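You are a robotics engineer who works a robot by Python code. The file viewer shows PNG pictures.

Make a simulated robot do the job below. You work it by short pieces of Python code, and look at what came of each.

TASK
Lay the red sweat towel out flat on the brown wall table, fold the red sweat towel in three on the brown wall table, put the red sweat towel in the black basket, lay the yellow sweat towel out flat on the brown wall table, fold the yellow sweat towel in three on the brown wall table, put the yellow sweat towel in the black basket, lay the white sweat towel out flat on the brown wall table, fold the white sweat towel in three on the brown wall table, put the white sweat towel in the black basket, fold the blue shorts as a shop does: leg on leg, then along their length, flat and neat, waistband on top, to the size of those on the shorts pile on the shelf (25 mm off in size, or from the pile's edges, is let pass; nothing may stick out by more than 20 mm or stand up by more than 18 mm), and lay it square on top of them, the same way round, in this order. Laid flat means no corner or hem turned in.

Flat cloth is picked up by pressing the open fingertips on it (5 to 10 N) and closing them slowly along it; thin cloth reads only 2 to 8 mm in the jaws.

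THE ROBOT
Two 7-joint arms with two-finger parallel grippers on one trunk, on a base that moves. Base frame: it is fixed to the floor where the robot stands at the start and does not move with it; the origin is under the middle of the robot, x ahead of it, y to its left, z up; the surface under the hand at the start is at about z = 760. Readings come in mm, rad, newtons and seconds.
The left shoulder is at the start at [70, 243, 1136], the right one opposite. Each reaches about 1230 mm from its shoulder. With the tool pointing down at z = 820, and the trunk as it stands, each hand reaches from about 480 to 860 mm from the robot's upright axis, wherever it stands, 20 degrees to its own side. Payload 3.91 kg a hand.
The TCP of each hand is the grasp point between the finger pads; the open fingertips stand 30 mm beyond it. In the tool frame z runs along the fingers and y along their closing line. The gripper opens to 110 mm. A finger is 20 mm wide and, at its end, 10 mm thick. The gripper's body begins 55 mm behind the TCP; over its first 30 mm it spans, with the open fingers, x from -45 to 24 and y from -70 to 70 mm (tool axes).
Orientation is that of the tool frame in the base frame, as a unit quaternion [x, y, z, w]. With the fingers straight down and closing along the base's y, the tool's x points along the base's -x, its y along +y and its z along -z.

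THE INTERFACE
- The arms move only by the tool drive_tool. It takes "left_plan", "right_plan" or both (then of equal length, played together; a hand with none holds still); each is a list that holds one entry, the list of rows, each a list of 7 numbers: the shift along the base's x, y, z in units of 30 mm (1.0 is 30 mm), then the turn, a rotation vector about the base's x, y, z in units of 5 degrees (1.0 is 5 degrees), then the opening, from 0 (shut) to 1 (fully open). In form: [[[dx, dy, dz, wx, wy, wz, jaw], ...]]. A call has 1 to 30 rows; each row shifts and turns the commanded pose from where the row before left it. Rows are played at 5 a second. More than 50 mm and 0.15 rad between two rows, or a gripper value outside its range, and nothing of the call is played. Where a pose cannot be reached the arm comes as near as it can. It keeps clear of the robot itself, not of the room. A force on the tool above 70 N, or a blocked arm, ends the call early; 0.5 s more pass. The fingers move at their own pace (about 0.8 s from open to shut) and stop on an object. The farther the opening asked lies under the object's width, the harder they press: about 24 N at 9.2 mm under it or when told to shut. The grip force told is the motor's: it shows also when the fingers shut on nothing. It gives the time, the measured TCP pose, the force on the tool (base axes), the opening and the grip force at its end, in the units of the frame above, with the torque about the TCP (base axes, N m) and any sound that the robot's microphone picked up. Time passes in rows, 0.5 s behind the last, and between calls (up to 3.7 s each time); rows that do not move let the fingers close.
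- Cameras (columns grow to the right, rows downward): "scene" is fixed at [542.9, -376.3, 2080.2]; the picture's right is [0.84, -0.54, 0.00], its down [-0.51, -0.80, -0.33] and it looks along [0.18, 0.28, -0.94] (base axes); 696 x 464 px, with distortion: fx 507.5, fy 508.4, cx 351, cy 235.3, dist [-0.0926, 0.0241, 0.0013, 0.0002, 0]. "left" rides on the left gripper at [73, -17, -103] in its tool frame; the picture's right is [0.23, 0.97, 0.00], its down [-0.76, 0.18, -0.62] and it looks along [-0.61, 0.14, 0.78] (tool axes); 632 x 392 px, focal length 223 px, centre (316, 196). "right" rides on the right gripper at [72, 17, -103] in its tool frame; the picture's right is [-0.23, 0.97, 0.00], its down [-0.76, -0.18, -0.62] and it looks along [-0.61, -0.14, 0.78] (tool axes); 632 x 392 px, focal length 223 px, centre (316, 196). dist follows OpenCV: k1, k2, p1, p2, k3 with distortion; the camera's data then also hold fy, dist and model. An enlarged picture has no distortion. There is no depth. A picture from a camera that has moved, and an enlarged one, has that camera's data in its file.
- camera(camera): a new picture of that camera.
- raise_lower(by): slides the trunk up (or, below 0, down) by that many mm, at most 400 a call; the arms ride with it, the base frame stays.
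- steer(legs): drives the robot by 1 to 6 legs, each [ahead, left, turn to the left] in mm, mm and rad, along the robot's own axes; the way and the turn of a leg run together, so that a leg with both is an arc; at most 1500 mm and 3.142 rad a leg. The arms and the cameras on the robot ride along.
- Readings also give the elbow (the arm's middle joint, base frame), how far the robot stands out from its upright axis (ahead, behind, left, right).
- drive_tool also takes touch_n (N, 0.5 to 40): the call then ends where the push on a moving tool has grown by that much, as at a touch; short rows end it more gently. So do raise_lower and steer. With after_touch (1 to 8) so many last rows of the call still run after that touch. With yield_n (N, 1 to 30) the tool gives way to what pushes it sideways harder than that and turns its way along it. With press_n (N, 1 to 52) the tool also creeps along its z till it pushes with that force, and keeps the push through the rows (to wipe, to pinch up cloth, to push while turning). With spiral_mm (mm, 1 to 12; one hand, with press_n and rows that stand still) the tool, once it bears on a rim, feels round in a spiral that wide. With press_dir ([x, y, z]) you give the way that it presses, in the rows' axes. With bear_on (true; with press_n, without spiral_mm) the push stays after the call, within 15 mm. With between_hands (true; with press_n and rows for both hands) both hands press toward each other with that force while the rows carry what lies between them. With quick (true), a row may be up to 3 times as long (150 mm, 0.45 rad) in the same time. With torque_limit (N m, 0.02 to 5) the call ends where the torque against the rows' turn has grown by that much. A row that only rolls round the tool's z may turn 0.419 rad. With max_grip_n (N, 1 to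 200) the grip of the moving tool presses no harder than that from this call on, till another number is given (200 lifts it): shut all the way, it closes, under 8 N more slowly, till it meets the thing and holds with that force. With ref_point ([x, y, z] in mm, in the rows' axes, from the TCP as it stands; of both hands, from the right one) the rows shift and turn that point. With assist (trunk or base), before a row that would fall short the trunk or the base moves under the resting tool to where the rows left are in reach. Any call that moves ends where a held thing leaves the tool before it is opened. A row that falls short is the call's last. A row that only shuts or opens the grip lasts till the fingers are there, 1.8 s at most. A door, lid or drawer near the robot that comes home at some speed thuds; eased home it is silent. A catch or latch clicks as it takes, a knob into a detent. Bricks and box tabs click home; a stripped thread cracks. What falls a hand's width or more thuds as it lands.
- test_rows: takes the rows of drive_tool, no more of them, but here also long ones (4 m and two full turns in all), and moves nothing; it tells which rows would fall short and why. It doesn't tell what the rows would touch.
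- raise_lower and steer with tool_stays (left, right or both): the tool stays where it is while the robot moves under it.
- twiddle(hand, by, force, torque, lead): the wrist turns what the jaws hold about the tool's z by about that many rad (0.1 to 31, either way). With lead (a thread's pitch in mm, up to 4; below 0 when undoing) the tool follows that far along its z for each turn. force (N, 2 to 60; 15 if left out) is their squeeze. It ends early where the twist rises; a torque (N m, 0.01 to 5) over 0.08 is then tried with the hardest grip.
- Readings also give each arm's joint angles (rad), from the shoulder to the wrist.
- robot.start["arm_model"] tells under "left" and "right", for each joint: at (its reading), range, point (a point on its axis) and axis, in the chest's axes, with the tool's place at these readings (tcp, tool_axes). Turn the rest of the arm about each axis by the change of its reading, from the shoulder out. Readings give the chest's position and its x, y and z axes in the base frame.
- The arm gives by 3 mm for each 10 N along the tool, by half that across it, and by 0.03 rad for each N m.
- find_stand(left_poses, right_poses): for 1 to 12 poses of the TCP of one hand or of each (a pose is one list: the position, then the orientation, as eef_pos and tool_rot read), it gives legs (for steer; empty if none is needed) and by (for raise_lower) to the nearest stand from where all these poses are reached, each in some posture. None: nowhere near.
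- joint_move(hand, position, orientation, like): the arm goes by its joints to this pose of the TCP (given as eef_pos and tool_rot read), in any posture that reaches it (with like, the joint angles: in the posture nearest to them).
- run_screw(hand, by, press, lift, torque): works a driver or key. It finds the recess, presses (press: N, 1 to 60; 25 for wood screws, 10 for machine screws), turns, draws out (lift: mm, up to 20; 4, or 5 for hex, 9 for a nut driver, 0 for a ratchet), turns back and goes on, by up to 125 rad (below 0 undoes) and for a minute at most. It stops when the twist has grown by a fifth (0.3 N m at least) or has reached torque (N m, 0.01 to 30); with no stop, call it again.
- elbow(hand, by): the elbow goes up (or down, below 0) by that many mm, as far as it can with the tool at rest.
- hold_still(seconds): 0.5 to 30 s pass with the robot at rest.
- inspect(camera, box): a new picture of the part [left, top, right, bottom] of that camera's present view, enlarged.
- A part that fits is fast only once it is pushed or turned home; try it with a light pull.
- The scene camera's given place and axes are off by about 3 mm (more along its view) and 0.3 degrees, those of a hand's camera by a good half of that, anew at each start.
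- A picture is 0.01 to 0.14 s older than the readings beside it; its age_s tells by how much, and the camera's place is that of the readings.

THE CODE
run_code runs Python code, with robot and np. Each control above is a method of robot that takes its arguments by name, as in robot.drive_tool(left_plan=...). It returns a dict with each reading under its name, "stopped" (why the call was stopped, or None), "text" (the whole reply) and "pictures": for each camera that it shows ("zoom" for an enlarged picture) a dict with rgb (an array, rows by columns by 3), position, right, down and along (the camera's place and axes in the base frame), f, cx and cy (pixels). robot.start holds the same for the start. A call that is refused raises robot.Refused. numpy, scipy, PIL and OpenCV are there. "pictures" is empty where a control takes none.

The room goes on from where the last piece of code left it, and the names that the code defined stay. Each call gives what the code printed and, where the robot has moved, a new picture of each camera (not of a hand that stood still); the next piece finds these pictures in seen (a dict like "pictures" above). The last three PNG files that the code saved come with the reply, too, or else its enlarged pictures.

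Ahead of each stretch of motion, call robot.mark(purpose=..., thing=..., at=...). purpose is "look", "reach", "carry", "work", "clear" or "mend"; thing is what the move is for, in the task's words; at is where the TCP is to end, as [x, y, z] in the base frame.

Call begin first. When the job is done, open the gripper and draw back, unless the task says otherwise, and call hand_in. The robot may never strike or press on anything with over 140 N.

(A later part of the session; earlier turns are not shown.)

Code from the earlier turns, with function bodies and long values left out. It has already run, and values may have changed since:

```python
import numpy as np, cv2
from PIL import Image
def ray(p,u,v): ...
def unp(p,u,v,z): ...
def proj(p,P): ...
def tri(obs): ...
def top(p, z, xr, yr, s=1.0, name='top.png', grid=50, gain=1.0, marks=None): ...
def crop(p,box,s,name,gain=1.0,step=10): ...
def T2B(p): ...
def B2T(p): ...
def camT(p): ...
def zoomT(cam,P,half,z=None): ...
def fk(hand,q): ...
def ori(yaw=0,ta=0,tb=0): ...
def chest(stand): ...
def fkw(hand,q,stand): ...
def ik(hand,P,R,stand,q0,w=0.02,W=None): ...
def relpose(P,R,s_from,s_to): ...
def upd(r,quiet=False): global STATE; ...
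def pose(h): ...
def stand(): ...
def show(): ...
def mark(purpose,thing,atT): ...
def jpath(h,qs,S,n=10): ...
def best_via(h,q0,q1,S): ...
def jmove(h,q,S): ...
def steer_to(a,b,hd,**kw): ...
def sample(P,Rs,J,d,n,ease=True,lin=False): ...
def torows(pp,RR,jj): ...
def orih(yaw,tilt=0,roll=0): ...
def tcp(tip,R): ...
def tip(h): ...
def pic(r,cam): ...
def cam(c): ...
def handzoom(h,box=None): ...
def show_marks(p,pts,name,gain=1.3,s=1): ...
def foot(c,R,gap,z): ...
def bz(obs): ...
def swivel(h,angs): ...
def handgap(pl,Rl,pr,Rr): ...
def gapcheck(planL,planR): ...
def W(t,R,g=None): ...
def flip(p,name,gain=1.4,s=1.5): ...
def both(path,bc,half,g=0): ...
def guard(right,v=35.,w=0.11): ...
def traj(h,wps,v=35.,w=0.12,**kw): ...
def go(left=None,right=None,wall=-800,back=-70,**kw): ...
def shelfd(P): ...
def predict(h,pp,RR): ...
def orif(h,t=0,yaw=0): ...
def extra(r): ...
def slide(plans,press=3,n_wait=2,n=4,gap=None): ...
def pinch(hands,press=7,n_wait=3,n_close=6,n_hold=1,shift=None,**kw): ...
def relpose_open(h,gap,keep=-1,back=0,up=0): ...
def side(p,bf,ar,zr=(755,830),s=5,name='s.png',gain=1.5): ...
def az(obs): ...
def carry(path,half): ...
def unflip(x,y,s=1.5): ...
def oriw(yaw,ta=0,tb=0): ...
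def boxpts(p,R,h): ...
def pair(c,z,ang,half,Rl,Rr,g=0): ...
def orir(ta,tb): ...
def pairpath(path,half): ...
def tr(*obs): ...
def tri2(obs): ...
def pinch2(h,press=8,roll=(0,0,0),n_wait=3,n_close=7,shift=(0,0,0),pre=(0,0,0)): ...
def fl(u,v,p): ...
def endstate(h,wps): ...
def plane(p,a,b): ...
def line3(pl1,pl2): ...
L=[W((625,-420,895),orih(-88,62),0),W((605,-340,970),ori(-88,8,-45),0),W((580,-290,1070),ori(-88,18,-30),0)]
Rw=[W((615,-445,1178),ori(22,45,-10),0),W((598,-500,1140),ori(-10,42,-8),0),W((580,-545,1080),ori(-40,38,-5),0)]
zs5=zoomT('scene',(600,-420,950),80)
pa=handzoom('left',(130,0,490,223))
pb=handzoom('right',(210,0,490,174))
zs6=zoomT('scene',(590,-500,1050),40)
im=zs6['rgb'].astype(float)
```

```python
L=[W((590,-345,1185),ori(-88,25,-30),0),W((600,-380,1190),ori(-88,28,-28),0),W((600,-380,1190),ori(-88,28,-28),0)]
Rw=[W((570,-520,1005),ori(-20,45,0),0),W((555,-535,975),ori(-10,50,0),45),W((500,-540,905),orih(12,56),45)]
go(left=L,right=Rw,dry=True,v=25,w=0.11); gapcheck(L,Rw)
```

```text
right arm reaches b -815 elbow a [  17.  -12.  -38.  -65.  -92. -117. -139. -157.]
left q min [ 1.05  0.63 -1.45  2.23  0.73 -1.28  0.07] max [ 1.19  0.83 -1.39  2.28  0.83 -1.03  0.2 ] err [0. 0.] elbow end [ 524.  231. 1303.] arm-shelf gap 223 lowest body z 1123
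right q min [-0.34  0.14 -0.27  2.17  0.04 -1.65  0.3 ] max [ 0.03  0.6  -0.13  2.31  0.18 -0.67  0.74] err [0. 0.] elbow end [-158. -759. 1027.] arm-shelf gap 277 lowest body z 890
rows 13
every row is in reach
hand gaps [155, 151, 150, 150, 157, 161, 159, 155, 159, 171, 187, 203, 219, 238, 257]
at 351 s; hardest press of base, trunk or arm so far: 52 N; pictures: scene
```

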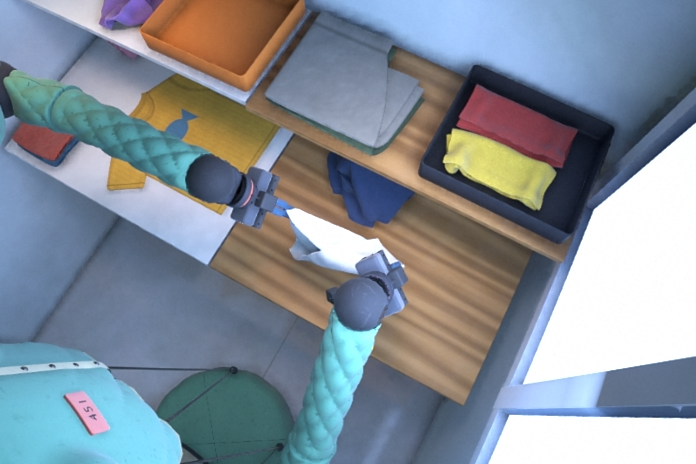

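```python
L=[W((610,-345,1200),ori(-88,25,-30),0),W((635,-420,1280),ori(-88,30,-28),0)]
Rw=[W((590,-535,1075),ori(-25,44,0),0),W((595,-525,1060),ori(-12,48,0),0)]
go(left=L,right=Rw,dry=True,v=25,w=0.11); gapcheck(L,Rw)
print([round(np.linalg.norm((l[0]+30*l[1][:,2])-(r[0]+30*r[1][:,2]))) for l,r in zip(L,Rw)])
L2=L+[W((660,-470,1290),ori(-88,32,-28),0)]; R2=Rw+[W((550,-535,1020),orih(0,54),45)]
go(left=L2,right=R2,dry=True,v=25,w=0.11); gapcheck(L2,R2)
```

```text
right arm reaches b -696 elbow a [41. 33. 25. 18. 11.  3.]
left q min [ 1.05  0.54 -1.46  2.16  0.81 -1.34  0.06] max [ 1.32  0.83 -1.35  2.25  0.85 -1.03  0.19] err [0. 0.] elbow end [ 559.  185. 1355.] arm-shelf gap 221 lowest body z 1119
right q min [-0.02  0.14 -0.21  2.29  0.04 -1.67  0.47] max [ 0.04  0.31 -0.12  2.31  0.15 -1.36  0.74] err [0. 0.] elbow end [   3. -641.  948.] arm-shelf gap 277 lowest body z 1069
rows 13
every row is in reach
hand gaps [155, 155, 156, 159, 152, 148, 145, 145, 145, 143, 138, 135, 130, 128, 131]
[228, 247]
right arm reaches b -743 elbow a [ 37.  25.  16.   4. -28. -86.]
left q min [ 1.05  0.45 -1.45  2.05  0.81 -1.34  0.06] max [ 1.34  0.83 -1.35  2.25  0.86 -1.03  0.19] err [0. 0.] elbow end [ 576.  134. 1361.] arm-shelf gap 221 lowest body z 1119
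right q min [-0.19  0.14 -0.23  2.29  0.05 -1.67  0.37] max [ 0.04  0.43 -0.12  2.31  0.15 -1.1   0.74] err [0. 0.] elbow end [ -86. -688.  972.] arm-shelf gap 277 lowest body z 1011
rows 15
every row is in reach
hand gaps [155, 155, 157, 153, 148, 145, 146, 143, 138, 132, 129, 131, 137, 157, 187]
at 351 s; hardest press of base, trunk or arm so far: 52 N; pictures: scene
```

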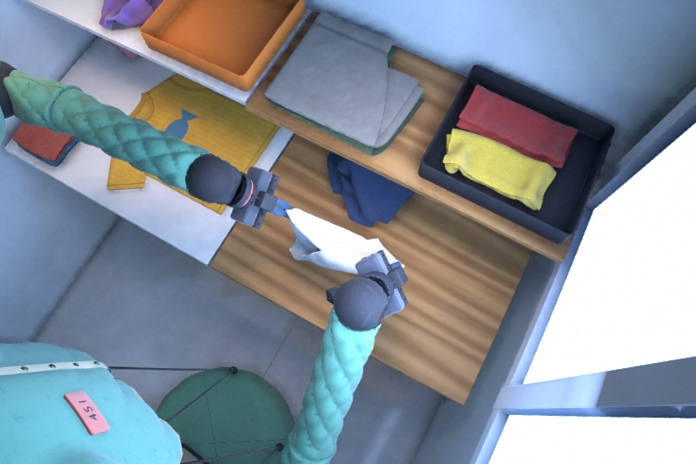

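```python
mark('mend','white sweat towel',(640,-455,1312))
go(left=L,right=Rw,v=28,w=0.12,quiet=True)
L2=[W((640,-425,1283),ori(-88,30,-28),0),W((655,-435,1290),ori(-88,31,-28),0),W((665,-460,1295),ori(-88,32,-28),0)]
R2=[W((593,-527,1059),ori(-10,48,0),42),W((572,-550,1062),ori(-6,49,0),46),W((566,-560,1045),orih(4,51),46)]
go(left=L2,right=R2,v=14,w=0.11,tail=4,back=-75)
zs5=zoomT('scene',(660,-460,1100),70); Image.fromarray((zs5['rgb']*0.9).astype(np.uint8)).save('z2.png')
```

```text
["left joints allow a turn about the tool's z of: [4.363, -3.665]", "right joints allow a turn about the tool's z of: [1.047, -5.236]", 'hardest press of base, trunk or arm so far: 52 N', 'stops so far: 2']
t 356.9 stopped None stand [ -41.9 -231.6   -7.5 1466.6]
  l tcp [ 650.6 -446.1 1317.9] z [ 0.51 -0.44 -0.74] y [0.85 0.16 0.5 ] gap 3.1 g 24.4 F [-0.3  0.9  0.2] elb [ 576.  131. 1368.] q [ 1.36  0.44 -1.35  2.08  0.82 -1.37  0.19]
  r tcp [ 542.  -561.9 1061.1] z [ 0.77  0.06 -0.63] y [-0.07  1.    0.  ] gap 44.5 g 0.0 F [0.1 0.  0. ] elb [ -51. -721.  982.] q [-0.11  0.48 -0.18  2.33  0.25 -1.2   0.29]
["left joints allow a turn about the tool's z of: [4.363, -3.665]", "right joints allow a turn about the tool's z of: [1.396, -4.887]", 'hardest press of base, trunk or arm so far: 52 N', 'stops so far: 2']
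at 358 s; hardest press of base, trunk or arm so far: 52 N; pictures: scene, right, left, z2.png
```

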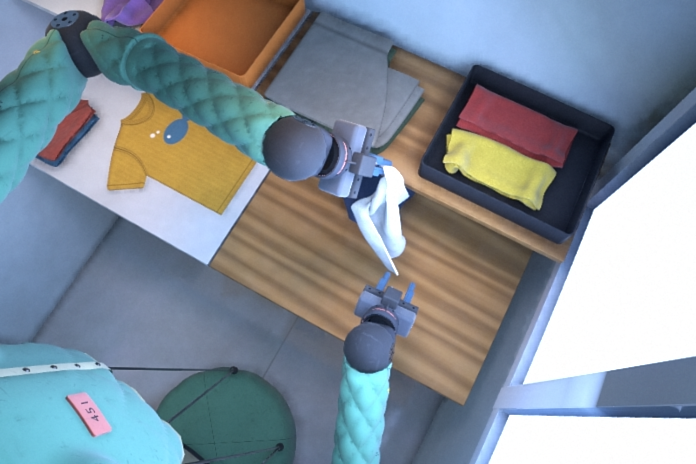

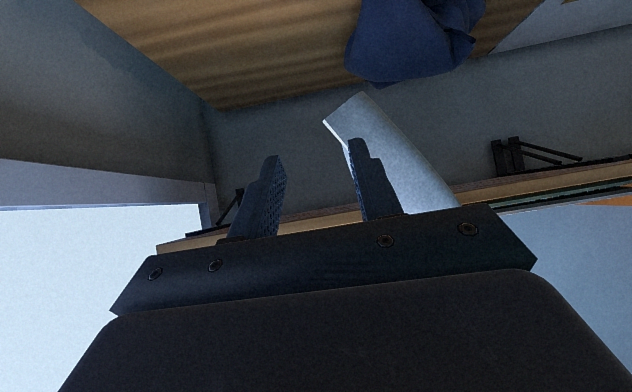

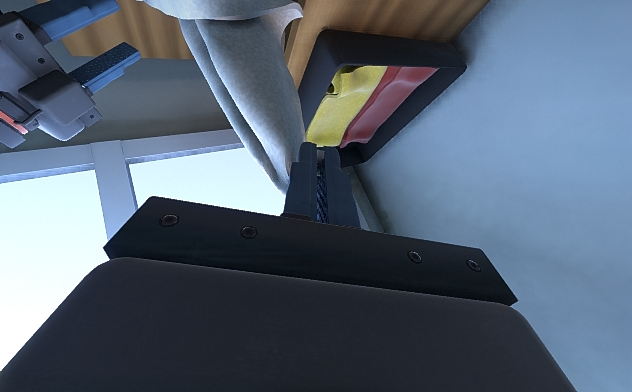

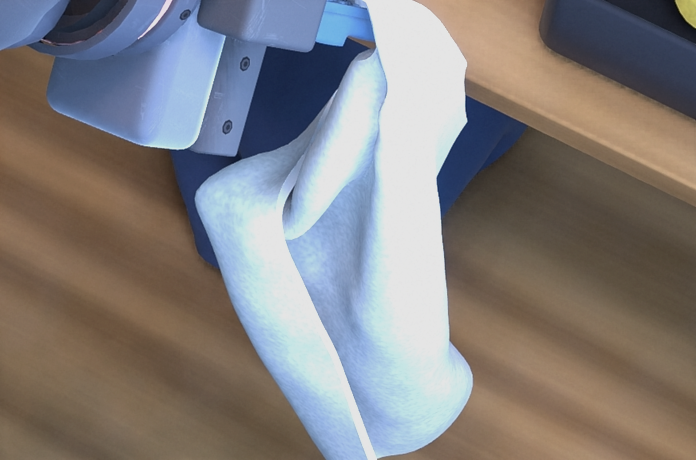

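```python
zs5=zoomT('scene',(640,-480,1080),75); Image.fromarray(np.clip((zs5['rgb'].astype(float)-50)*1.2,0,255).astype(np.uint8)).save('z2.png')
pb=handzoom('right',(290,70,530,219)); Image.fromarray(np.clip(pb['rgb'][::-1,::-1]*1.4,0,255).astype(np.uint8)).save('z1.png')
pa=handzoom('left',(90,0,410,199)); Image.fromarray(np.clip(cv2.resize(pa['rgb'][::-1,::-1],None,fx=1.5,fy=1.5,interpolation=cv2.INTER_CUBIC)*1.3,0,255).astype(np.uint8)).save('z3.png')
ps=cam('scene'); pr=cam('right')
P,e=tri2([(ps,397,274),(pr,323,121)]); print(P,e,np.linalg.norm(P-tip('left')),tip('left').round())
```

```text
[ 589.  -548.1 1009. ] [2.9, 2.9] 309.97440938953554 [ 666. -459. 1296.]
at 363 s; hardest press of base, trunk or arm so far: 52 N; pictures: z2.png, z1.png, z3.png
```

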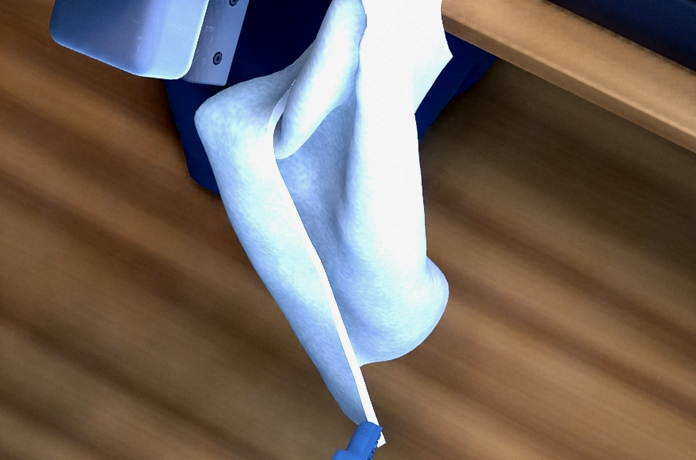

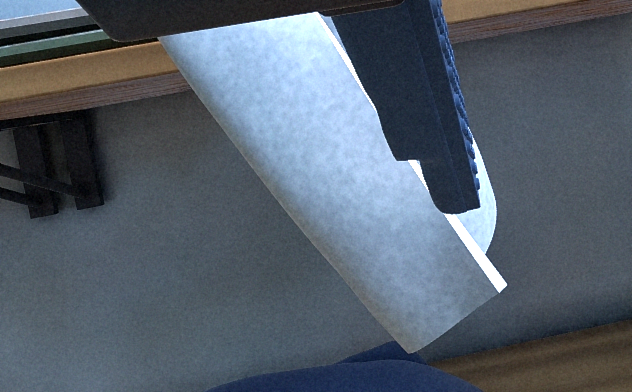

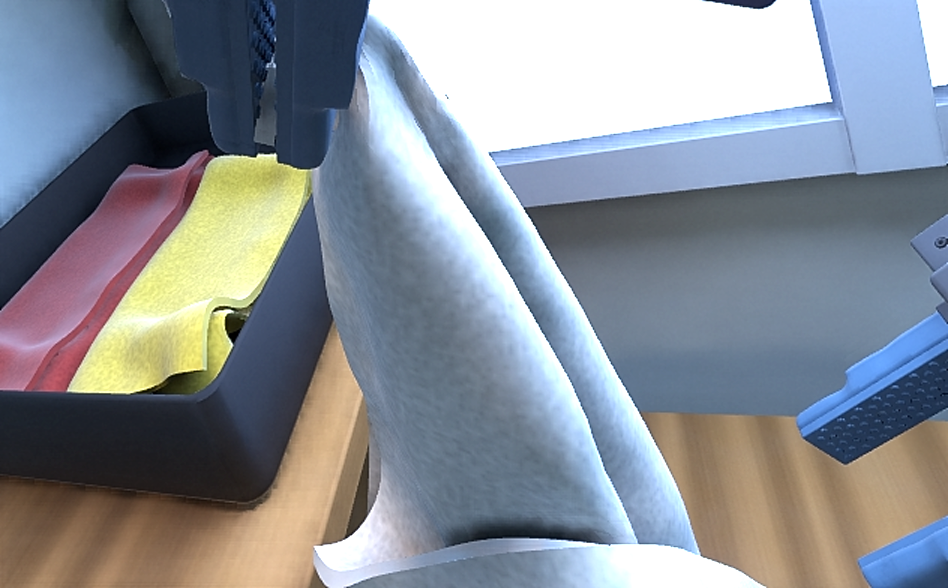

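```python
def planeu(p,a,b):
    o,d1=ray(p,*a); _,d2=ray(p,*b); n=np.cross(d1,d2); return o,n/np.linalg.norm(n)
c0=tri2([(zs5,383,443),fl(505,289,pb)]); print('c',c0)
d=np.cross(planeu(zs5,(383,443),(320,268))[1],plane(pb,(505,289),(400,140))[1]); d/=np.linalg.norm(d); d*=np.sign(d[2]); print('long hem',d.round(2))
o,dd=ray(*fl(410,352,pb)); dd/=np.linalg.norm(dd)
for s in (160,175,190,205,220,235): 
    P=o+dd*s; print(P.round(),proj(zs5,P).round(),round(np.linalg.norm(P-c0[0])),round(float((P-c0[0])@d/np.linalg.norm(P-c0[0])),2))
o,dd=ray(*fl(315/1.5,548/1.5,pa)); dd/=np.linalg.norm(dd); print('K3 ray',[(o+dd*s).round().tolist() for s in (150,200,250,300)])
print([ (j['range']) for j in robot.start['arm_model']['right']['joints']] if 'joints' in robot.start['arm_model']['right'] else robot.start['arm_model']['right'])
```

```text
c (array([ 578.6, -537.3, 1006. ]), [1.6, 1.6])
long hem [0.24 0.44 0.86]
[ 556. -516. 1005.] [325. 465.] 31 0.1
[ 569. -513.  999.] [330. 441.] 27 0.09
[ 582. -509.  993.] [336. 418.] 31 0.06
[ 596. -506.  986.] [341. 394.] 41 0.03
[ 609. -502.  980.] [346. 372.] 53 0.01
[ 622. -498.  974.] [351. 349.] 66 -0.0
K3 ray [[661.0, -406.0, 1237.0], [685.0, -428.0, 1199.0], [708.0, -450.0, 1161.0], [732.0, -472.0, 1123.0]]
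{'at': [2.37382, 0.89937, -2.05059, 1.5242, -1.11265, 1.76156, -2.59007], 'range': [[-1.15192, 2.96706], [-0.40143, 2.56563], [-2.56563, 2.56563], [0.03491, 2.51327], [-2.86234, 2.86234], [-2.00713, 2.00713], [-3.00197, 3.00197]], 'point': [[55.5, -158.4, 0.6], [55.5, -245.0, 0.4], [124.7, -372.2, 73.7], [316.2, -648.4, 251.6], [463.4, -596.3, 301.8], [745.5, -421.6, 373.6], [746.9, -421.5, 318.6]], 'axis': [[0.0, -1.0, -0.0022], [0.7283, 0.0015, -0.6853], [0.4264, -0.7839, 0.4514], [-0.3984, 0.2853, 0.8717], [0.831, 0.5144, 0.2115], [-0.5243, 0.8515, -0.0109], [0.0247, 0.0025, -0.9997]], 'slides': [False, False, False, False, False, False, False], 'tcp': [750.2, -421.2, 183.7], 'tool_axes': [[-0.9997, -0.0004, -0.0248], [-0.0005, 1.0, 0.0025], [0.0247, 0.0025, -0.9997]]}
at 363 s; hardest press of base, trunk or arm so far: 52 N; pictures: none, as the robot has not moved
```

```python
L=[W((675,-465,1345),ori(-103,32,-28),0),W((700,-510,1392),ori(-135,32,-28),0)]
Rw=[W((558,-565,1085),orih(0,54),46),W((553,-535,1122),orih(-3,58),46)]
go(left=L,right=Rw,dry=True,v=20,w=0.09); gapcheck(L,Rw)
```

```text
right arm reaches b -772 elbow a [-55. -55. -53. -51. -46. -41.]
left q min [ 1.35  0.38 -1.43  1.88  0.84 -1.34 -0.66] max [ 1.6   0.46 -1.35  2.06  1.04 -1.26  0.13] err [0. 0.] elbow end [ 595.   96. 1487.] arm-shelf gap 240 lowest body z 1323
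right q min [-0.12  0.38 -0.2   2.32  0.05 -1.27  0.29] max [-0.1   0.48 -0.15  2.44  0.25 -1.18  0.37] err [0. 0.] elbow end [ -41. -670.  960.] arm-shelf gap 309 lowest body z 1049
rows 12
every row is in reach
hand gaps [173, 177, 180, 184, 186, 189, 190, 191, 192, 192, 192, 192, 191, 191, 190]
at 363 s; hardest press of base, trunk or arm so far: 52 N; pictures: scene
```

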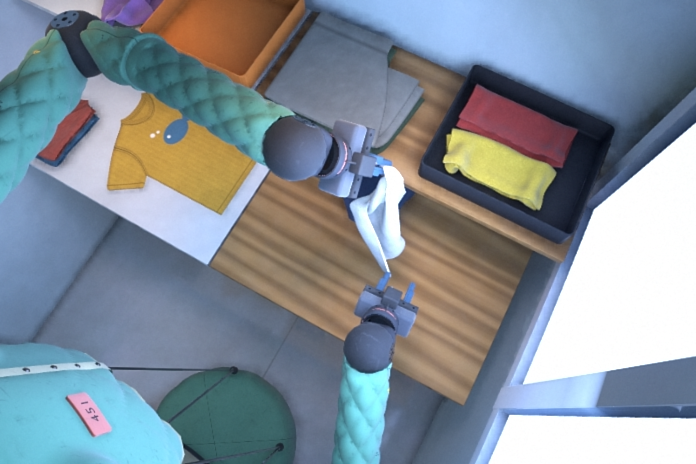

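```python
mark('reach','white sweat towel',(528,-534,1138))
go(left=L,right=Rw,v=20,w=0.09,tail=5)
zs5=zoomT('scene',(640,-520,1180),85); Image.fromarray(np.clip((zs5['rgb'].astype(float)-50)*1.2,0,255).astype(np.uint8)).save('z2.png')
pb=handzoom('right',(200,60,460,221)); Image.fromarray(np.clip(pb['rgb'][::-1,::-1]*1.4,0,255).astype(np.uint8)).save('z1.png')
```

```text
t 366.8 stopped None stand [ -41.9 -231.6   -7.5 1466.6]
  l tcp [ 685.6 -496.7 1414.1] z [ 0.51 -0.45 -0.73] y [ 0.5  -0.54  0.68] gap 3.1 g 24.0 F [-0.3  0.9  0.5] elb [ 594.   88. 1497.] q [ 1.62  0.37 -1.44  1.93  1.02 -1.28 -0.61]
  r tcp [ 526.6 -534.2 1135.3] z [ 0.84 -0.04 -0.54] y [0.05 1.   0.  ] gap 44.5 g 0.0 F [0.1 0.2 0.1] elb [ -33. -677.  961.] q [-0.08  0.38 -0.21  2.46  0.05 -1.3   0.38]
["left joints allow a turn about the tool's z of: [3.142, -4.538]", "right joints allow a turn about the tool's z of: [1.047, -5.061]", 'hardest press of base, trunk or arm so far: 52 N', 'stops so far: 2']
at 369 s; hardest press of base, trunk or arm so far: 52 N; pictures: scene, right, left, z2.png, z1.png
```

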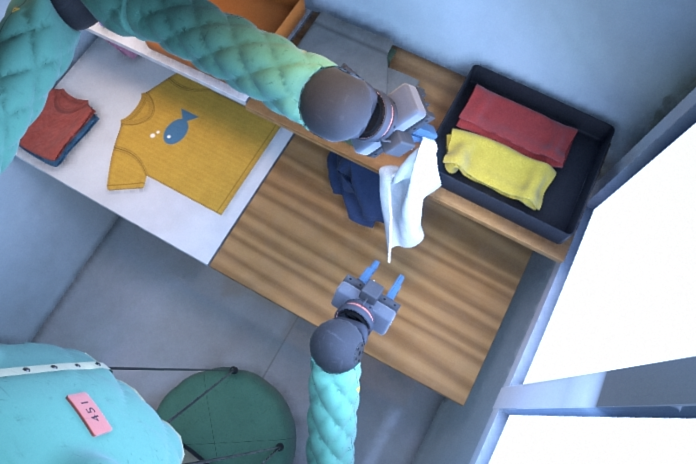

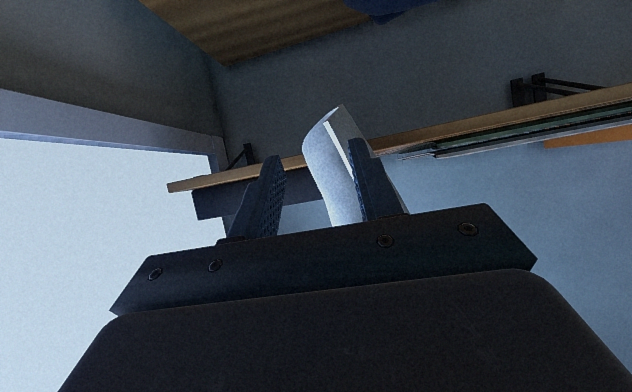

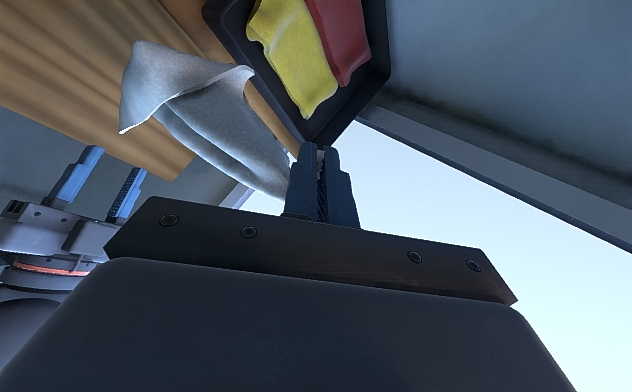

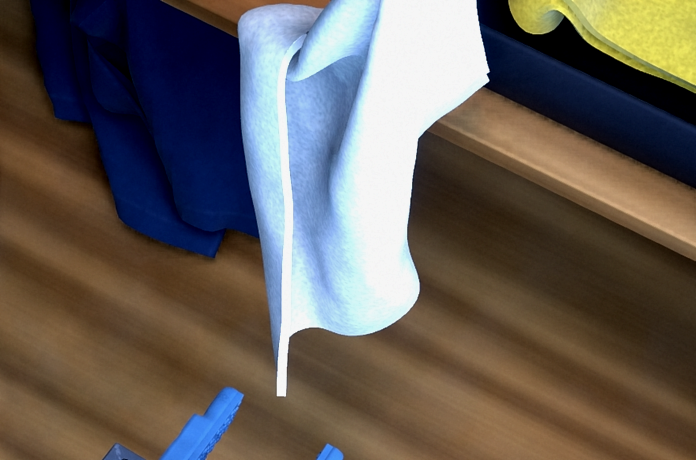

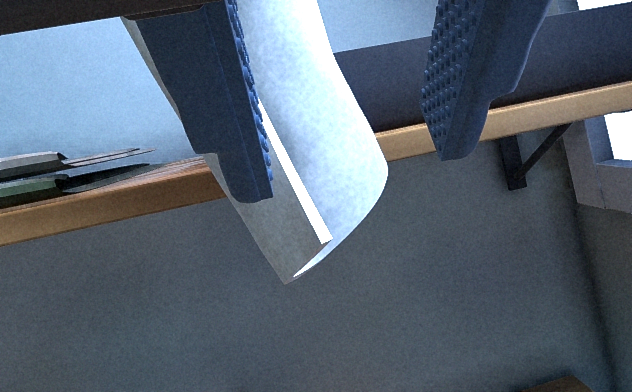

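```python
zs5=zoomT('scene',(600,-520,1110),30)
pb=handzoom('right',(280,85,380,147))
pa=handzoom('left',(95,25,275,137))
Image.fromarray(np.clip((zs5['rgb'].astype(float)-50)*1.2,0,255).astype(np.uint8)).save('z2.png')
Image.fromarray(np.clip(pb['rgb']*1.4,0,255).astype(np.uint8)).save('z1.png')
Image.fromarray(np.clip(pa['rgb']*1.2,0,255).astype(np.uint8)).save('z3.png')
```

```text
at 370 s; hardest press of base, trunk or arm so far: 52 N; pictures: z2.png, z1.png, z3.png
```

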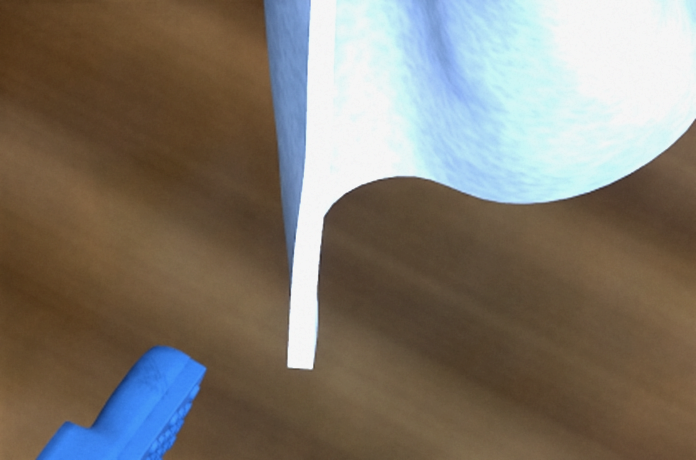

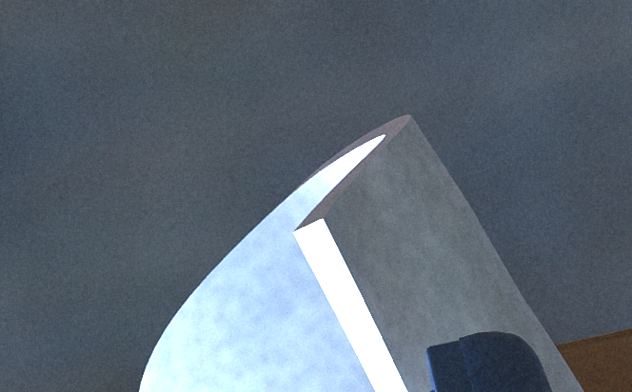

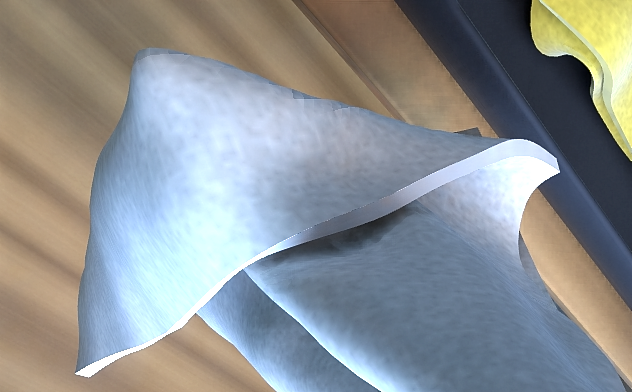

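```python
c0=tri2([(zs5,300,368),(pb,309,225),(pa,83,375)]); print('c',c0)
d=np.cross(planeu(zs5,(300,368),(316,180))[1],planeu(pb,(309,225),(392,390))[1]); d/=np.linalg.norm(d); d*=np.sign(d[2]); print('long hem',d.round(2))
o,dd=ray(pb,400,120); dd/=np.linalg.norm(dd)
for s in (190,205,220,235): 
    P=o+dd*s; print(P.round(),proj(zs5,P).round(),proj(pa,P).round(),round(np.linalg.norm(P-c0[0])),round(float((P-c0[0])@d/np.linalg.norm(P-c0[0])),2))
print(np.linalg.norm(c0[0]-tip('left')))
```

```text
c (array([ 578.7, -523.3, 1090.9]), [2.3, 1.6, 1.1])
long hem [0.48 0.24 0.84]
[ 584. -512. 1079.] [258. 342.] [ 51. 332.] 18 -0.27
[ 598. -512. 1075.] [293. 281.] [ 74. 301.] 28 -0.04
[ 613. -512. 1071.] [328. 220.] [ 97. 271.] 41 0.06
[ 627. -512. 1067.] [363. 161.] [120. 241.] 55 0.1
325.31929487243
at 370 s; hardest press of base, trunk or arm so far: 52 N; pictures: none, as the robot has not moved
```

```python
R=orih(8,58)
Rw=[W((562,-526,1108),orih(3,58),42),W((582,-520,1097),R,38),W((602,-515,1091),R,38)]
go(right=Rw,dry=True,v=14,w=0.08)
go(right=Rw,v=14,w=0.08,tail=1)
pb=handzoom('right',(230,85,410,197)); Image.fromarray(np.clip(pb['rgb'][::-1,::-1]*1.4,0,255).astype(np.uint8)).save('z1.png')
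zs5=zoomT('scene',(600,-520,1100),30); Image.fromarray(np.clip((zs5['rgb'].astype(float)-50)*1.2,0,255).astype(np.uint8)).save('z2.png')
pa=handzoom('left',(75,75,225,168)); Image.fromarray(np.clip(pa['rgb']*1.2,0,255).astype(np.uint8)).save('z3.png')
```

```text
right arm reaches b -772 elbow a [-43. -42. -39. -32. -22.  -9.]
right q min [-0.1   0.4  -0.25  2.31  0.07 -1.24  0.28] max [-0.03  0.47 -0.21  2.43  0.24 -1.12  0.37] err [0. 0.] elbow end [  -9. -712.  976.] arm-shelf gap 291 lowest body z 1071
rows 7
every row is in reach
t 372.2 stopped None stand [ -41.9 -231.6   -7.5 1466.6]
  l tcp [ 685.3 -496.7 1414.3] z [ 0.51 -0.45 -0.73] y [ 0.5  -0.54  0.68] gap 3.1 g 23.6 F [-0.3  0.7  0.4] elb [ 593.   89. 1497.] q [ 1.62  0.37 -1.44  1.93  1.02 -1.28 -0.61]
  r tcp [ 576.1 -519.2 1103.9] z [ 0.83  0.12 -0.54] y [-0.14  0.99  0.  ] gap 37.5 g 0.1 F [-0.1  0.2  0.2] elb [  -6. -712.  975.] q [-0.01  0.45 -0.25  2.33  0.23 -1.15  0.28]
["right joints allow a turn about the tool's z of: [1.396, -5.061]", 'hardest press of base, trunk or arm so far: 52 N', 'stops so far: 2']
at 373 s; hardest press of base, trunk or arm so far: 52 N; pictures: scene, right, z1.png, z2.png, z3.png
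```

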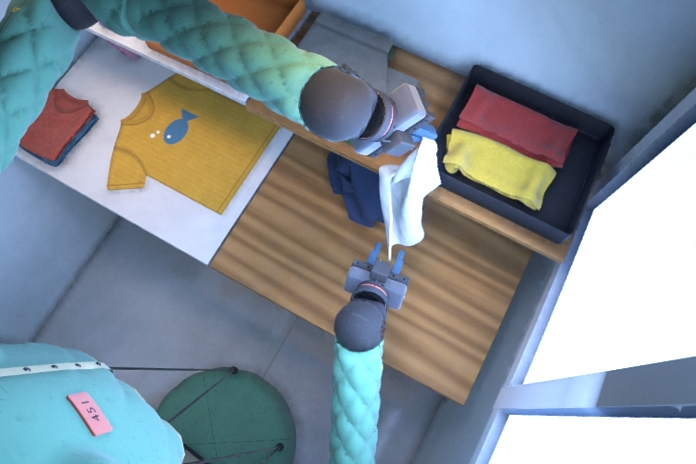

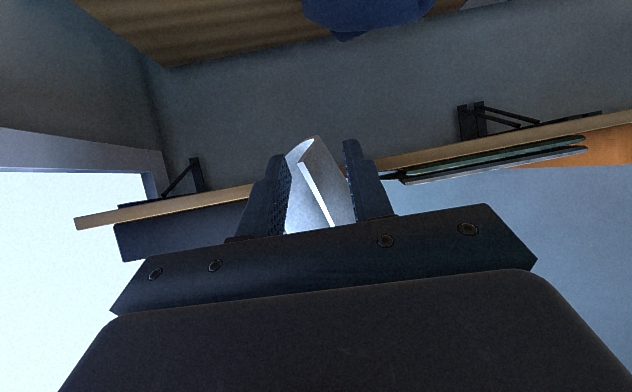

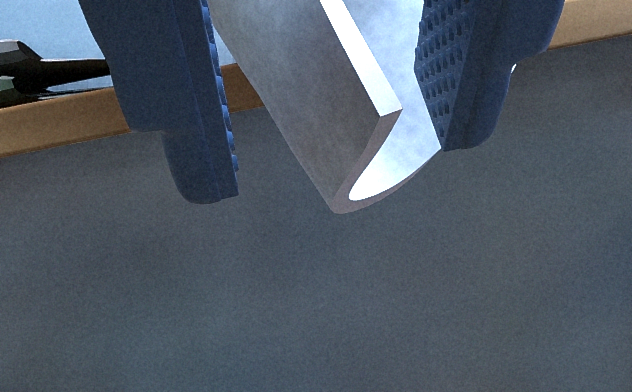

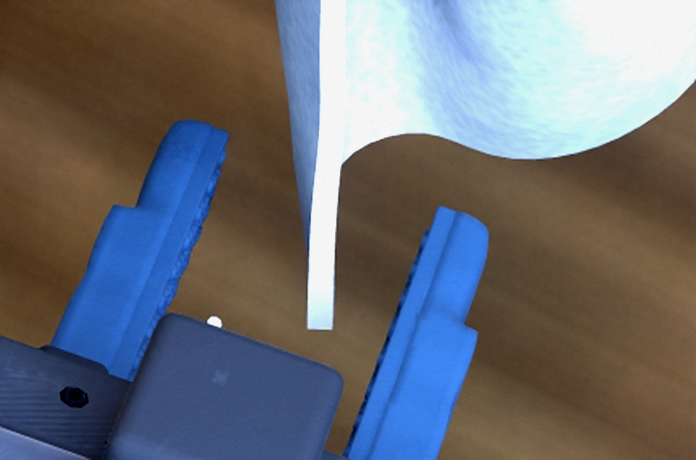

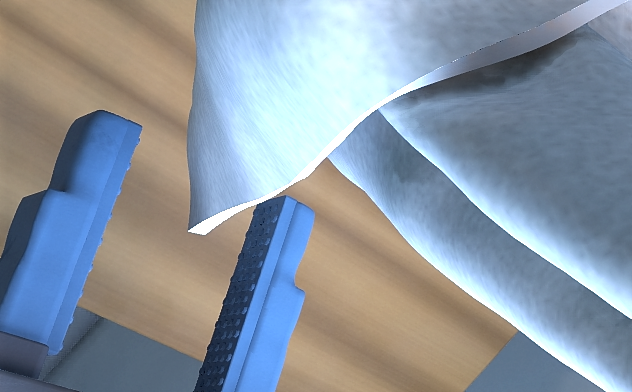

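```python
go(right=[W((604,-515,1094),R,0)],n=4,ease=False,tail=2)
L=[W((670,-430,1380),ori(-120,30,-32),0),W((630,-310,1310),ori(-102,26,-38),0),W((610,-215,1210),ori(-90,22,-42),0)]
Rw=[W((606,-520,1094),orih(6,56),0),W((608,-530,1105),orih(3,50),0),W((610,-545,1130),orih(0,45),0)]
go(left=L,right=Rw,dry=True,v=25,w=0.1); gapcheck(L,Rw)
print([round(np.linalg.norm((l[0]+30*l[1][:,2])-(r[0]+30*r[1][:,2]))) for l,r in zip(L,Rw)])
```

```text
t 375.9 stopped None stand [ -41.9 -231.6   -7.5 1466.6]
  l tcp [ 685.7 -496.5 1414.1] z [ 0.51 -0.45 -0.73] y [ 0.5  -0.54  0.68] gap 3.1 g 24.4 F [-0.1  0.7  0.4] elb [ 593.   90. 1497.] q [ 1.62  0.37 -1.44  1.93  1.02 -1.28 -0.61]
  r tcp [ 578.  -519.4 1107. ] z [ 0.83  0.12 -0.54] y [-0.14  0.99  0.  ] gap 2.8 g 23.7 F [0.1 0.2 0.1] elb [  -1. -712.  975.] q [-0.01  0.45 -0.25  2.33  0.23 -1.16  0.28]
["right joints allow a turn about the tool's z of: [1.396, -5.061]", 'hardest press of base, trunk or arm so far: 52 N', 'stops so far: 2']
right arm reaches b -764 elbow a [ 2. 13. 26. 40. 56. 75.]
left q min [ 1.11  0.4  -1.43  1.91  1.04 -1.26 -0.62] max [ 1.6   1.07 -1.29  2.31  1.06 -0.81 -0.14] err [0. 0.] elbow end [ 383.  419. 1347.] arm-shelf gap 273 lowest body z 1215
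right q min [-0.02  0.43 -0.25  2.31  0.22 -1.55  0.28] max [ 0.14  0.45 -0.23  2.32  0.27 -1.13  0.36] err [0. 0.] elbow end [  75. -709.  980.] arm-shelf gap 283 lowest body z 1074
rows 17
every row is in reach
hand gaps [188, 188, 189, 192, 197, 202, 208, 213, 216, 222, 230, 240, 252, 267, 283]
[307, 302, 340]
at 376 s; hardest press of base, trunk or arm so far: 52 N; pictures: scene, right
```

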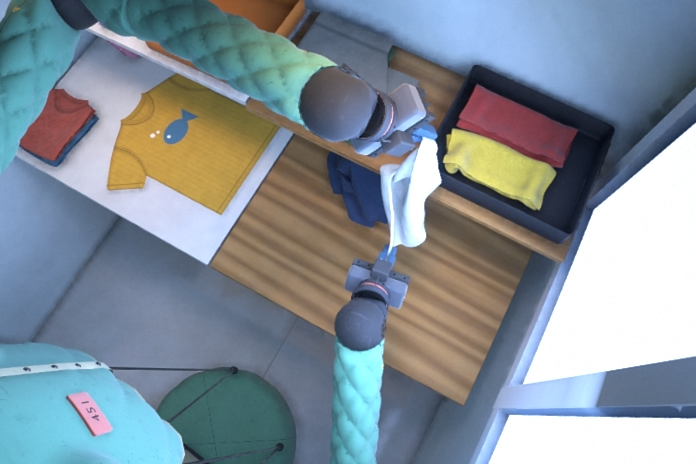

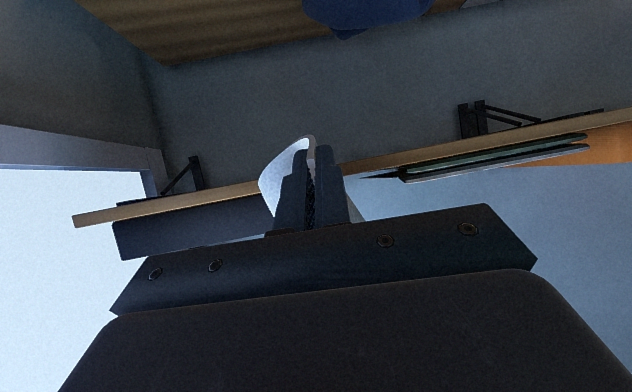

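```python
mark('work','white sweat towel',(580,-480,1222))
r=robot.elbow(hand='right',by=-55); upd(r,True); show()
L=[W((665,-440,1415),ori(-120,30,-28),0),W((630,-262,1370),ori(-100,25,-30),0),W((610,-142,1200),ori(-90,18,-42),0),W((600,-228,960),orih(-86,55),0),W((600,-320,895),orih(-84,58),0)]
Rw=[W((610,-490,1072),orih(8,52),0),W((605,-500,1120),ori(30,44,5),0),W((600,-490,1170),ori(55,40,5),0),W((600,-480,1198),ori(72,38,0),0),W((600,-478,1200),ori(80,38,0),0)]
go(left=L,right=Rw,dry=True,v=35,w=0.11); gapcheck(L,Rw)
print([round(np.linalg.norm((l[0]+30*l[1][:,2])-(r[0]+30*r[1][:,2]))) for l,r in zip(L,Rw)])
```

```text
t 377.8 stopped None stand [ -41.9 -231.6   -7.5 1466.6]
  l tcp [ 686.3 -494.5 1414.6] z [ 0.51 -0.45 -0.73] y [ 0.51 -0.53  0.68] gap 3.1 g 23.6 F [-0.4  0.7  0.4] elb [ 594.   88. 1497.] q [ 1.62  0.37 -1.44  1.93  1.02 -1.28 -0.61]
  r tcp [ 577.9 -517.8 1107.3] z [ 0.84  0.12 -0.54] y [-0.14  0.99  0.  ] gap 2.8 g 23.7 F [0.3 0.1 0.1] elb [  -2. -489.  924.] q [-0.06  0.01  0.    2.33  0.25 -1.27 -0.22]
right arm reaches b -781 elbow a [ 10.  21.  38.  58.  76.  91. 107. 123. 140. 159. 177. 188. 192.]
left q min [ 0.77  0.4  -1.46  1.8   1.06 -1.32 -0.85] max [ 1.61  1.22 -1.25  2.32  1.68 -0.33 -0.2 ] err [0. 0.] elbow end [ 395.  310. 1173.] arm-shelf gap 103 lowest body z 875
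right q min [-0.07 -0.01 -0.38  2.28  0.18 -1.88 -0.87] max [ 0.4   0.44 -0.    2.35  0.38 -1.26 -0.2 ] err [0. 0.] elbow end [ 192. -726. 1023.] arm-shelf gap 270 lowest body z 1067
rows 27
every row is in reach
hand gaps [188, 211, 222, 228, 237, 251, 271, 292, 299, 293, 289, 287, 289, 283, 271]
[351, 346, 349, 347, 343]
at 379 s; hardest press of base, trunk or arm so far: 52 N; pictures: scene
```

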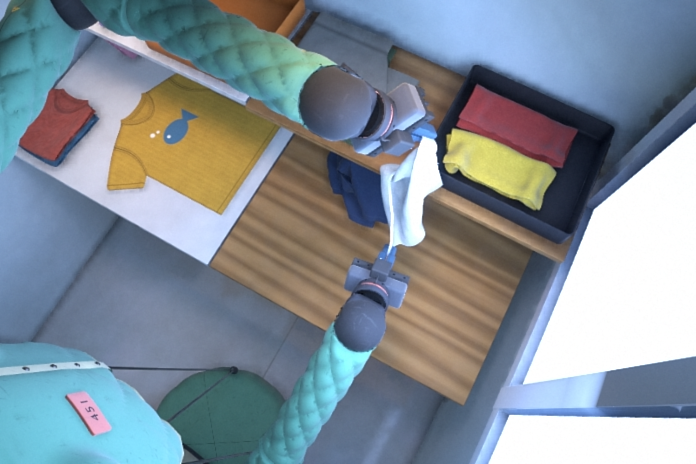

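```python
L=[W((665,-442,1402),ori(-120,30,-28),0),W((630,-268,1362),ori(-100,25,-30),0),W((610,-152,1198),ori(-90,18,-42),0)]
Rw=[W((610,-490,1072),orih(8,52),0),W((605,-500,1120),ori(30,44,5),0),W((600,-490,1170),ori(55,40,5),0)]
go(left=L,right=Rw,v=32,w=0.11,tail=2)
zs5=zoomT('scene',(610,-330,1080),110); Image.fromarray(np.clip((zs5['rgb'].astype(float)-50)*1.2,0,255).astype(np.uint8)).save('z2.png')
```

```text
t 384.1 stopped None stand [ -41.9 -231.6   -7.5 1466.8]
  l tcp [ 602.2 -132.3 1219.8] z [ 0.28 -0.66 -0.7 ] y [0.95 0.11 0.28] gap 3.1 g 24.4 F [0.3 0.2 0.3] elb [ 335.  454. 1368.] q [ 1.09  1.19 -1.28  2.33  1.24 -0.78 -0.29]
  r tcp [ 579.9 -493.3 1190.1] z [ 0.64  0.07 -0.77] y [-0.65  0.6  -0.48] gap 2.8 g 24.3 F [0.  0.4 0.2] elb [ 137. -651.  971.] q [ 0.25  0.29 -0.24  2.37  0.31 -1.79 -0.6 ]
["left joints allow a turn about the tool's z of: [2.793, -3.316]", "right joints allow a turn about the tool's z of: [1.047, -3.316]", 'hardest press of base, trunk or arm so far: 52 N', 'stops so far: 2']
at 385 s; hardest press of base, trunk or arm so far: 52 N; pictures: scene, right, left, z2.png
```

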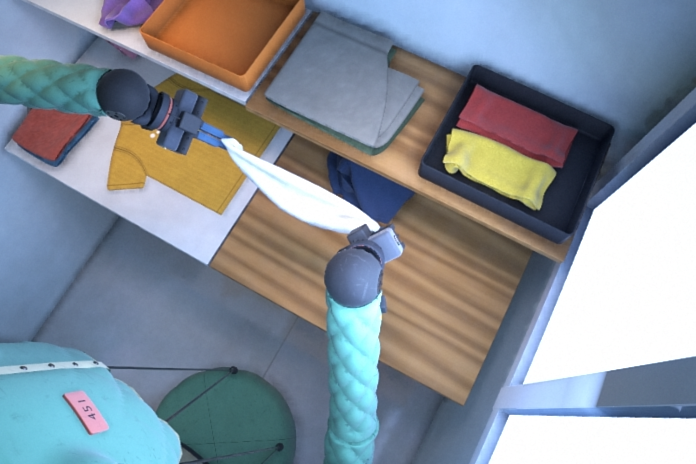

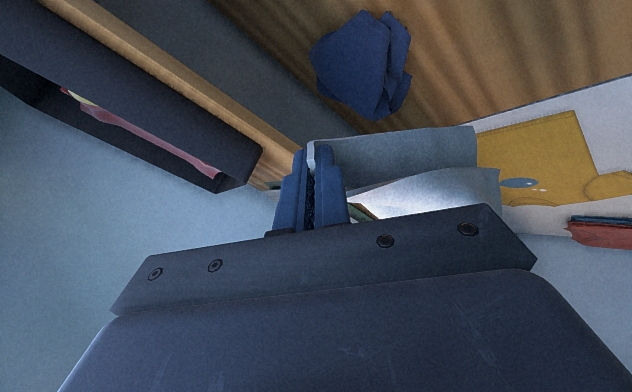

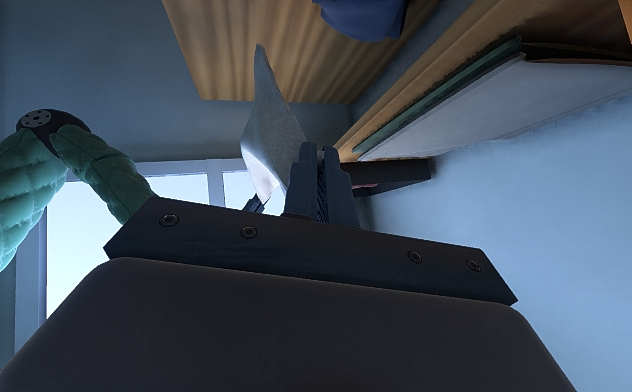

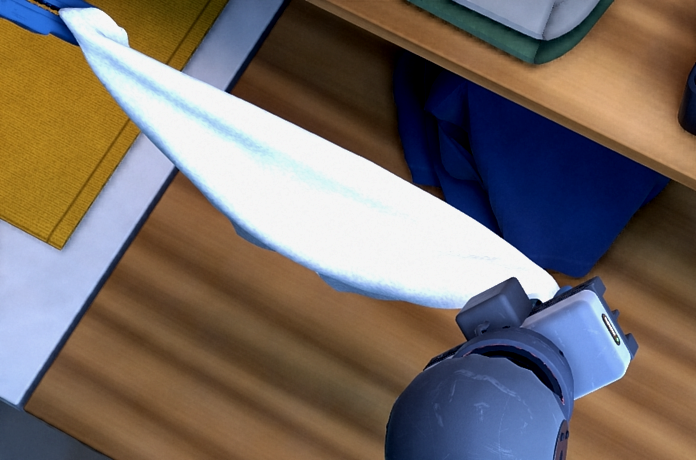

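```python
L=[W((604,-185,1060),ori(-88,10,-50),0),W((600,-262,958),orih(-85,55),0),W((598,-365,905),orih(-82,56),0)]
Rw=[W((600,-485,1188),ori(65,39,3),0),W((600,-480,1198),ori(74,38,0),0),W((600,-478,1202),ori(82,38,0),0)]
go(left=L,right=Rw,v=32,w=0.11,quiet=True)
go(left=[W((597,-372,903),orih(-82,56),40),W((590,-335,905),orih(-80,55),46)],v=10,tail=4)
zs5=zoomT('scene',(610,-460,1000),70); Image.fromarray(np.clip((zs5['rgb'].astype(float)-50)*1.2,0,255).astype(np.uint8)).save('z2.png')
ph8=handzoom('left',(166,50,466,236)); Image.fromarray(np.clip(ph8['rgb'][::-1,::-1]*2.0,0,255).astype(np.uint8)).save('z1.png')
```

```text
["left joints allow a turn about the tool's z of: [5.585, -4.014]", "right joints allow a turn about the tool's z of: [1.571, -2.793]", 'hardest press of base, trunk or arm so far: 52 N', 'stops so far: 2']
t 393.7 stopped None stand [ -41.9 -231.6   -7.5 1466.8]
  l tcp [ 586.8 -311.5  922.9] z [ 0.14 -0.8  -0.58] y [ 0.98  0.18 -0.  ] gap 44.8 g 0.1 F [0.1 0.3 0.9] elb [ 379.  301. 1151.] q [ 0.7   0.75 -1.36  1.91  1.04 -0.44 -0.26]
  r tcp [ 580.5 -478.8 1222.8] z [ 0.61 -0.01 -0.79] y [-0.78  0.14 -0.61] gap 2.8 g 24.0 F [ 0.3  0.1 -0.2] elb [ 196. -726. 1025.] q [ 0.41  0.44 -0.42  2.38  0.35 -1.89 -0.86]
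["left joints allow a turn about the tool's z of: [5.585, -4.014]", 'hardest press of base, trunk or arm so far: 52 N', 'stops so far: 2']
at 396 s; hardest press of base, trunk or arm so far: 52 N; pictures: scene, right, left, z2.png, z1.png
```

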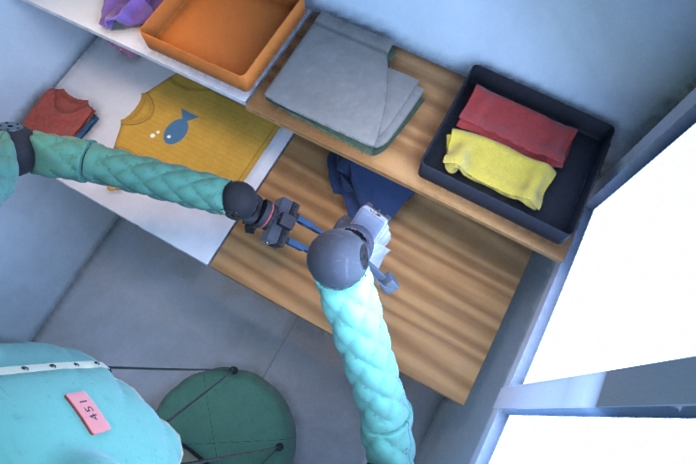

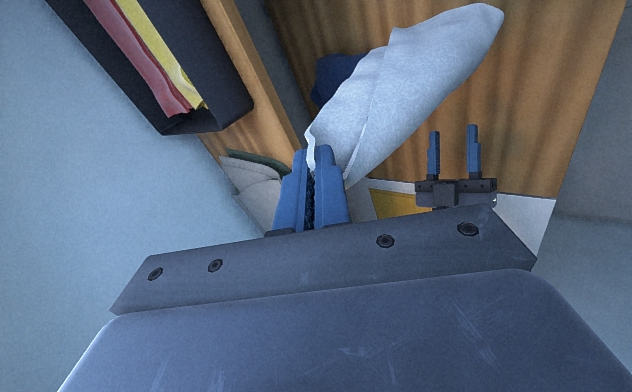

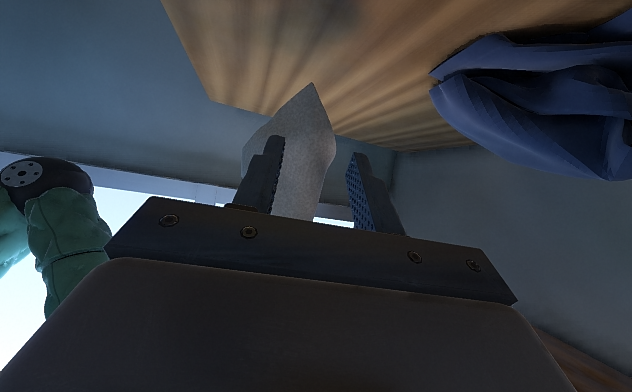

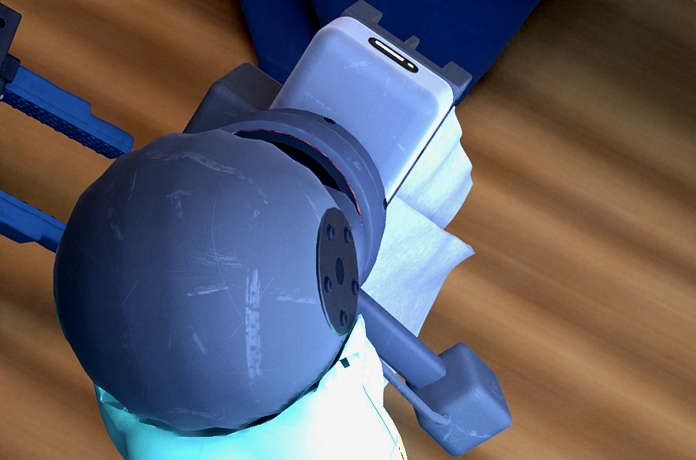

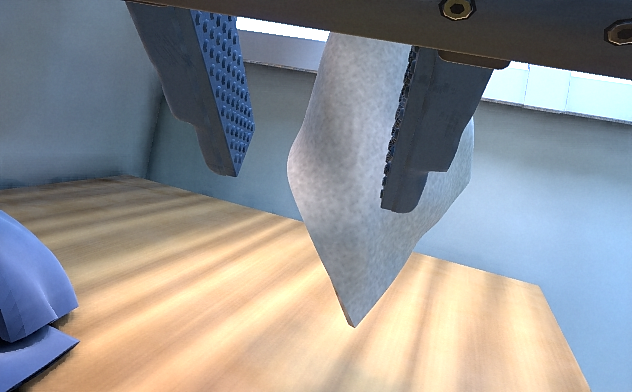

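```python
pb=handzoom('right',(250,0,570,199)); Image.fromarray(np.clip(cv2.resize(pb['rgb'],None,fx=1.7,fy=1.7,interpolation=cv2.INTER_CUBIC)*1.0,0,255).astype(np.uint8)).save('z3.png')
ph9=handzoom('left',(225,70,375,220)); Image.fromarray(np.clip(ph9['rgb'][::-1,::-1]*2.0,0,255).astype(np.uint8)).save('z1.png')
pr=cam('right'); pl=cam('left'); print(pr['position'].round(),tip('right').round())
for nm,uv in (('A',(392,28)),('B',(503,12)),('C',(485,3))):
    print(nm,[unp(pr,*uv,z_).round().tolist() for z_ in (1050,980,940,900,860)])
    for uv2 in ((474,252),(471,184)): print('   ',uv2,tri2([(pr,*uv),(zs5,*uv2)]))
    print('   left',tri2([(pr,*uv),fl(468,182,ph8)]))
```

```text
[ 495. -548. 1288.] [ 599. -479. 1199.]
A [[601.0, -518.0, 1050.0], [632.0, -509.0, 980.0], [650.0, -504.0, 940.0], [668.0, -499.0, 900.0], [685.0, -494.0, 860.0]]
    (474, 252) (array([ 638.2, -508.8,  967.7]), [1.5, 1.5])
    (471, 184) (array([ 765.6, -469.5,  678.3]), [1.2, 1.2])
   left (array([ 594.8, -500.3,  916.9]), [59.8, 59.8])
B [[522.0, -504.0, 1050.0], [529.0, -491.0, 980.0], [534.0, -484.0, 940.0], [538.0, -476.0, 900.0], [543.0, -469.0, 860.0]]
    (474, 252) (array([ 488.6, -558. , 1422.5]), [16.6, 16.6])
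    (471, 184) (array([ 483.4, -561.4, 1483. ]), [24.1, 24.1])
   left (array([ 539.7, -475.5,  895. ]), [0.9, 0.9])
C [[532.0, -513.0, 1050.0], [543.0, -503.0, 980.0], [550.0, -497.0, 940.0], [556.0, -491.0, 900.0], [562.0, -485.0, 860.0]]
    (474, 252) (array([ 472.6, -561.8, 1478.5]), [15.7, 15.7])
    (471, 184) (array([ 460. , -567.1, 1561.1]), [22.1, 22.1])
   left (array([ 548.4, -490. ,  895. ]), [8.2, 8.2])
at 400 s; hardest press of base, trunk or arm so far: 52 N; pictures: z3.png, z1.png
```

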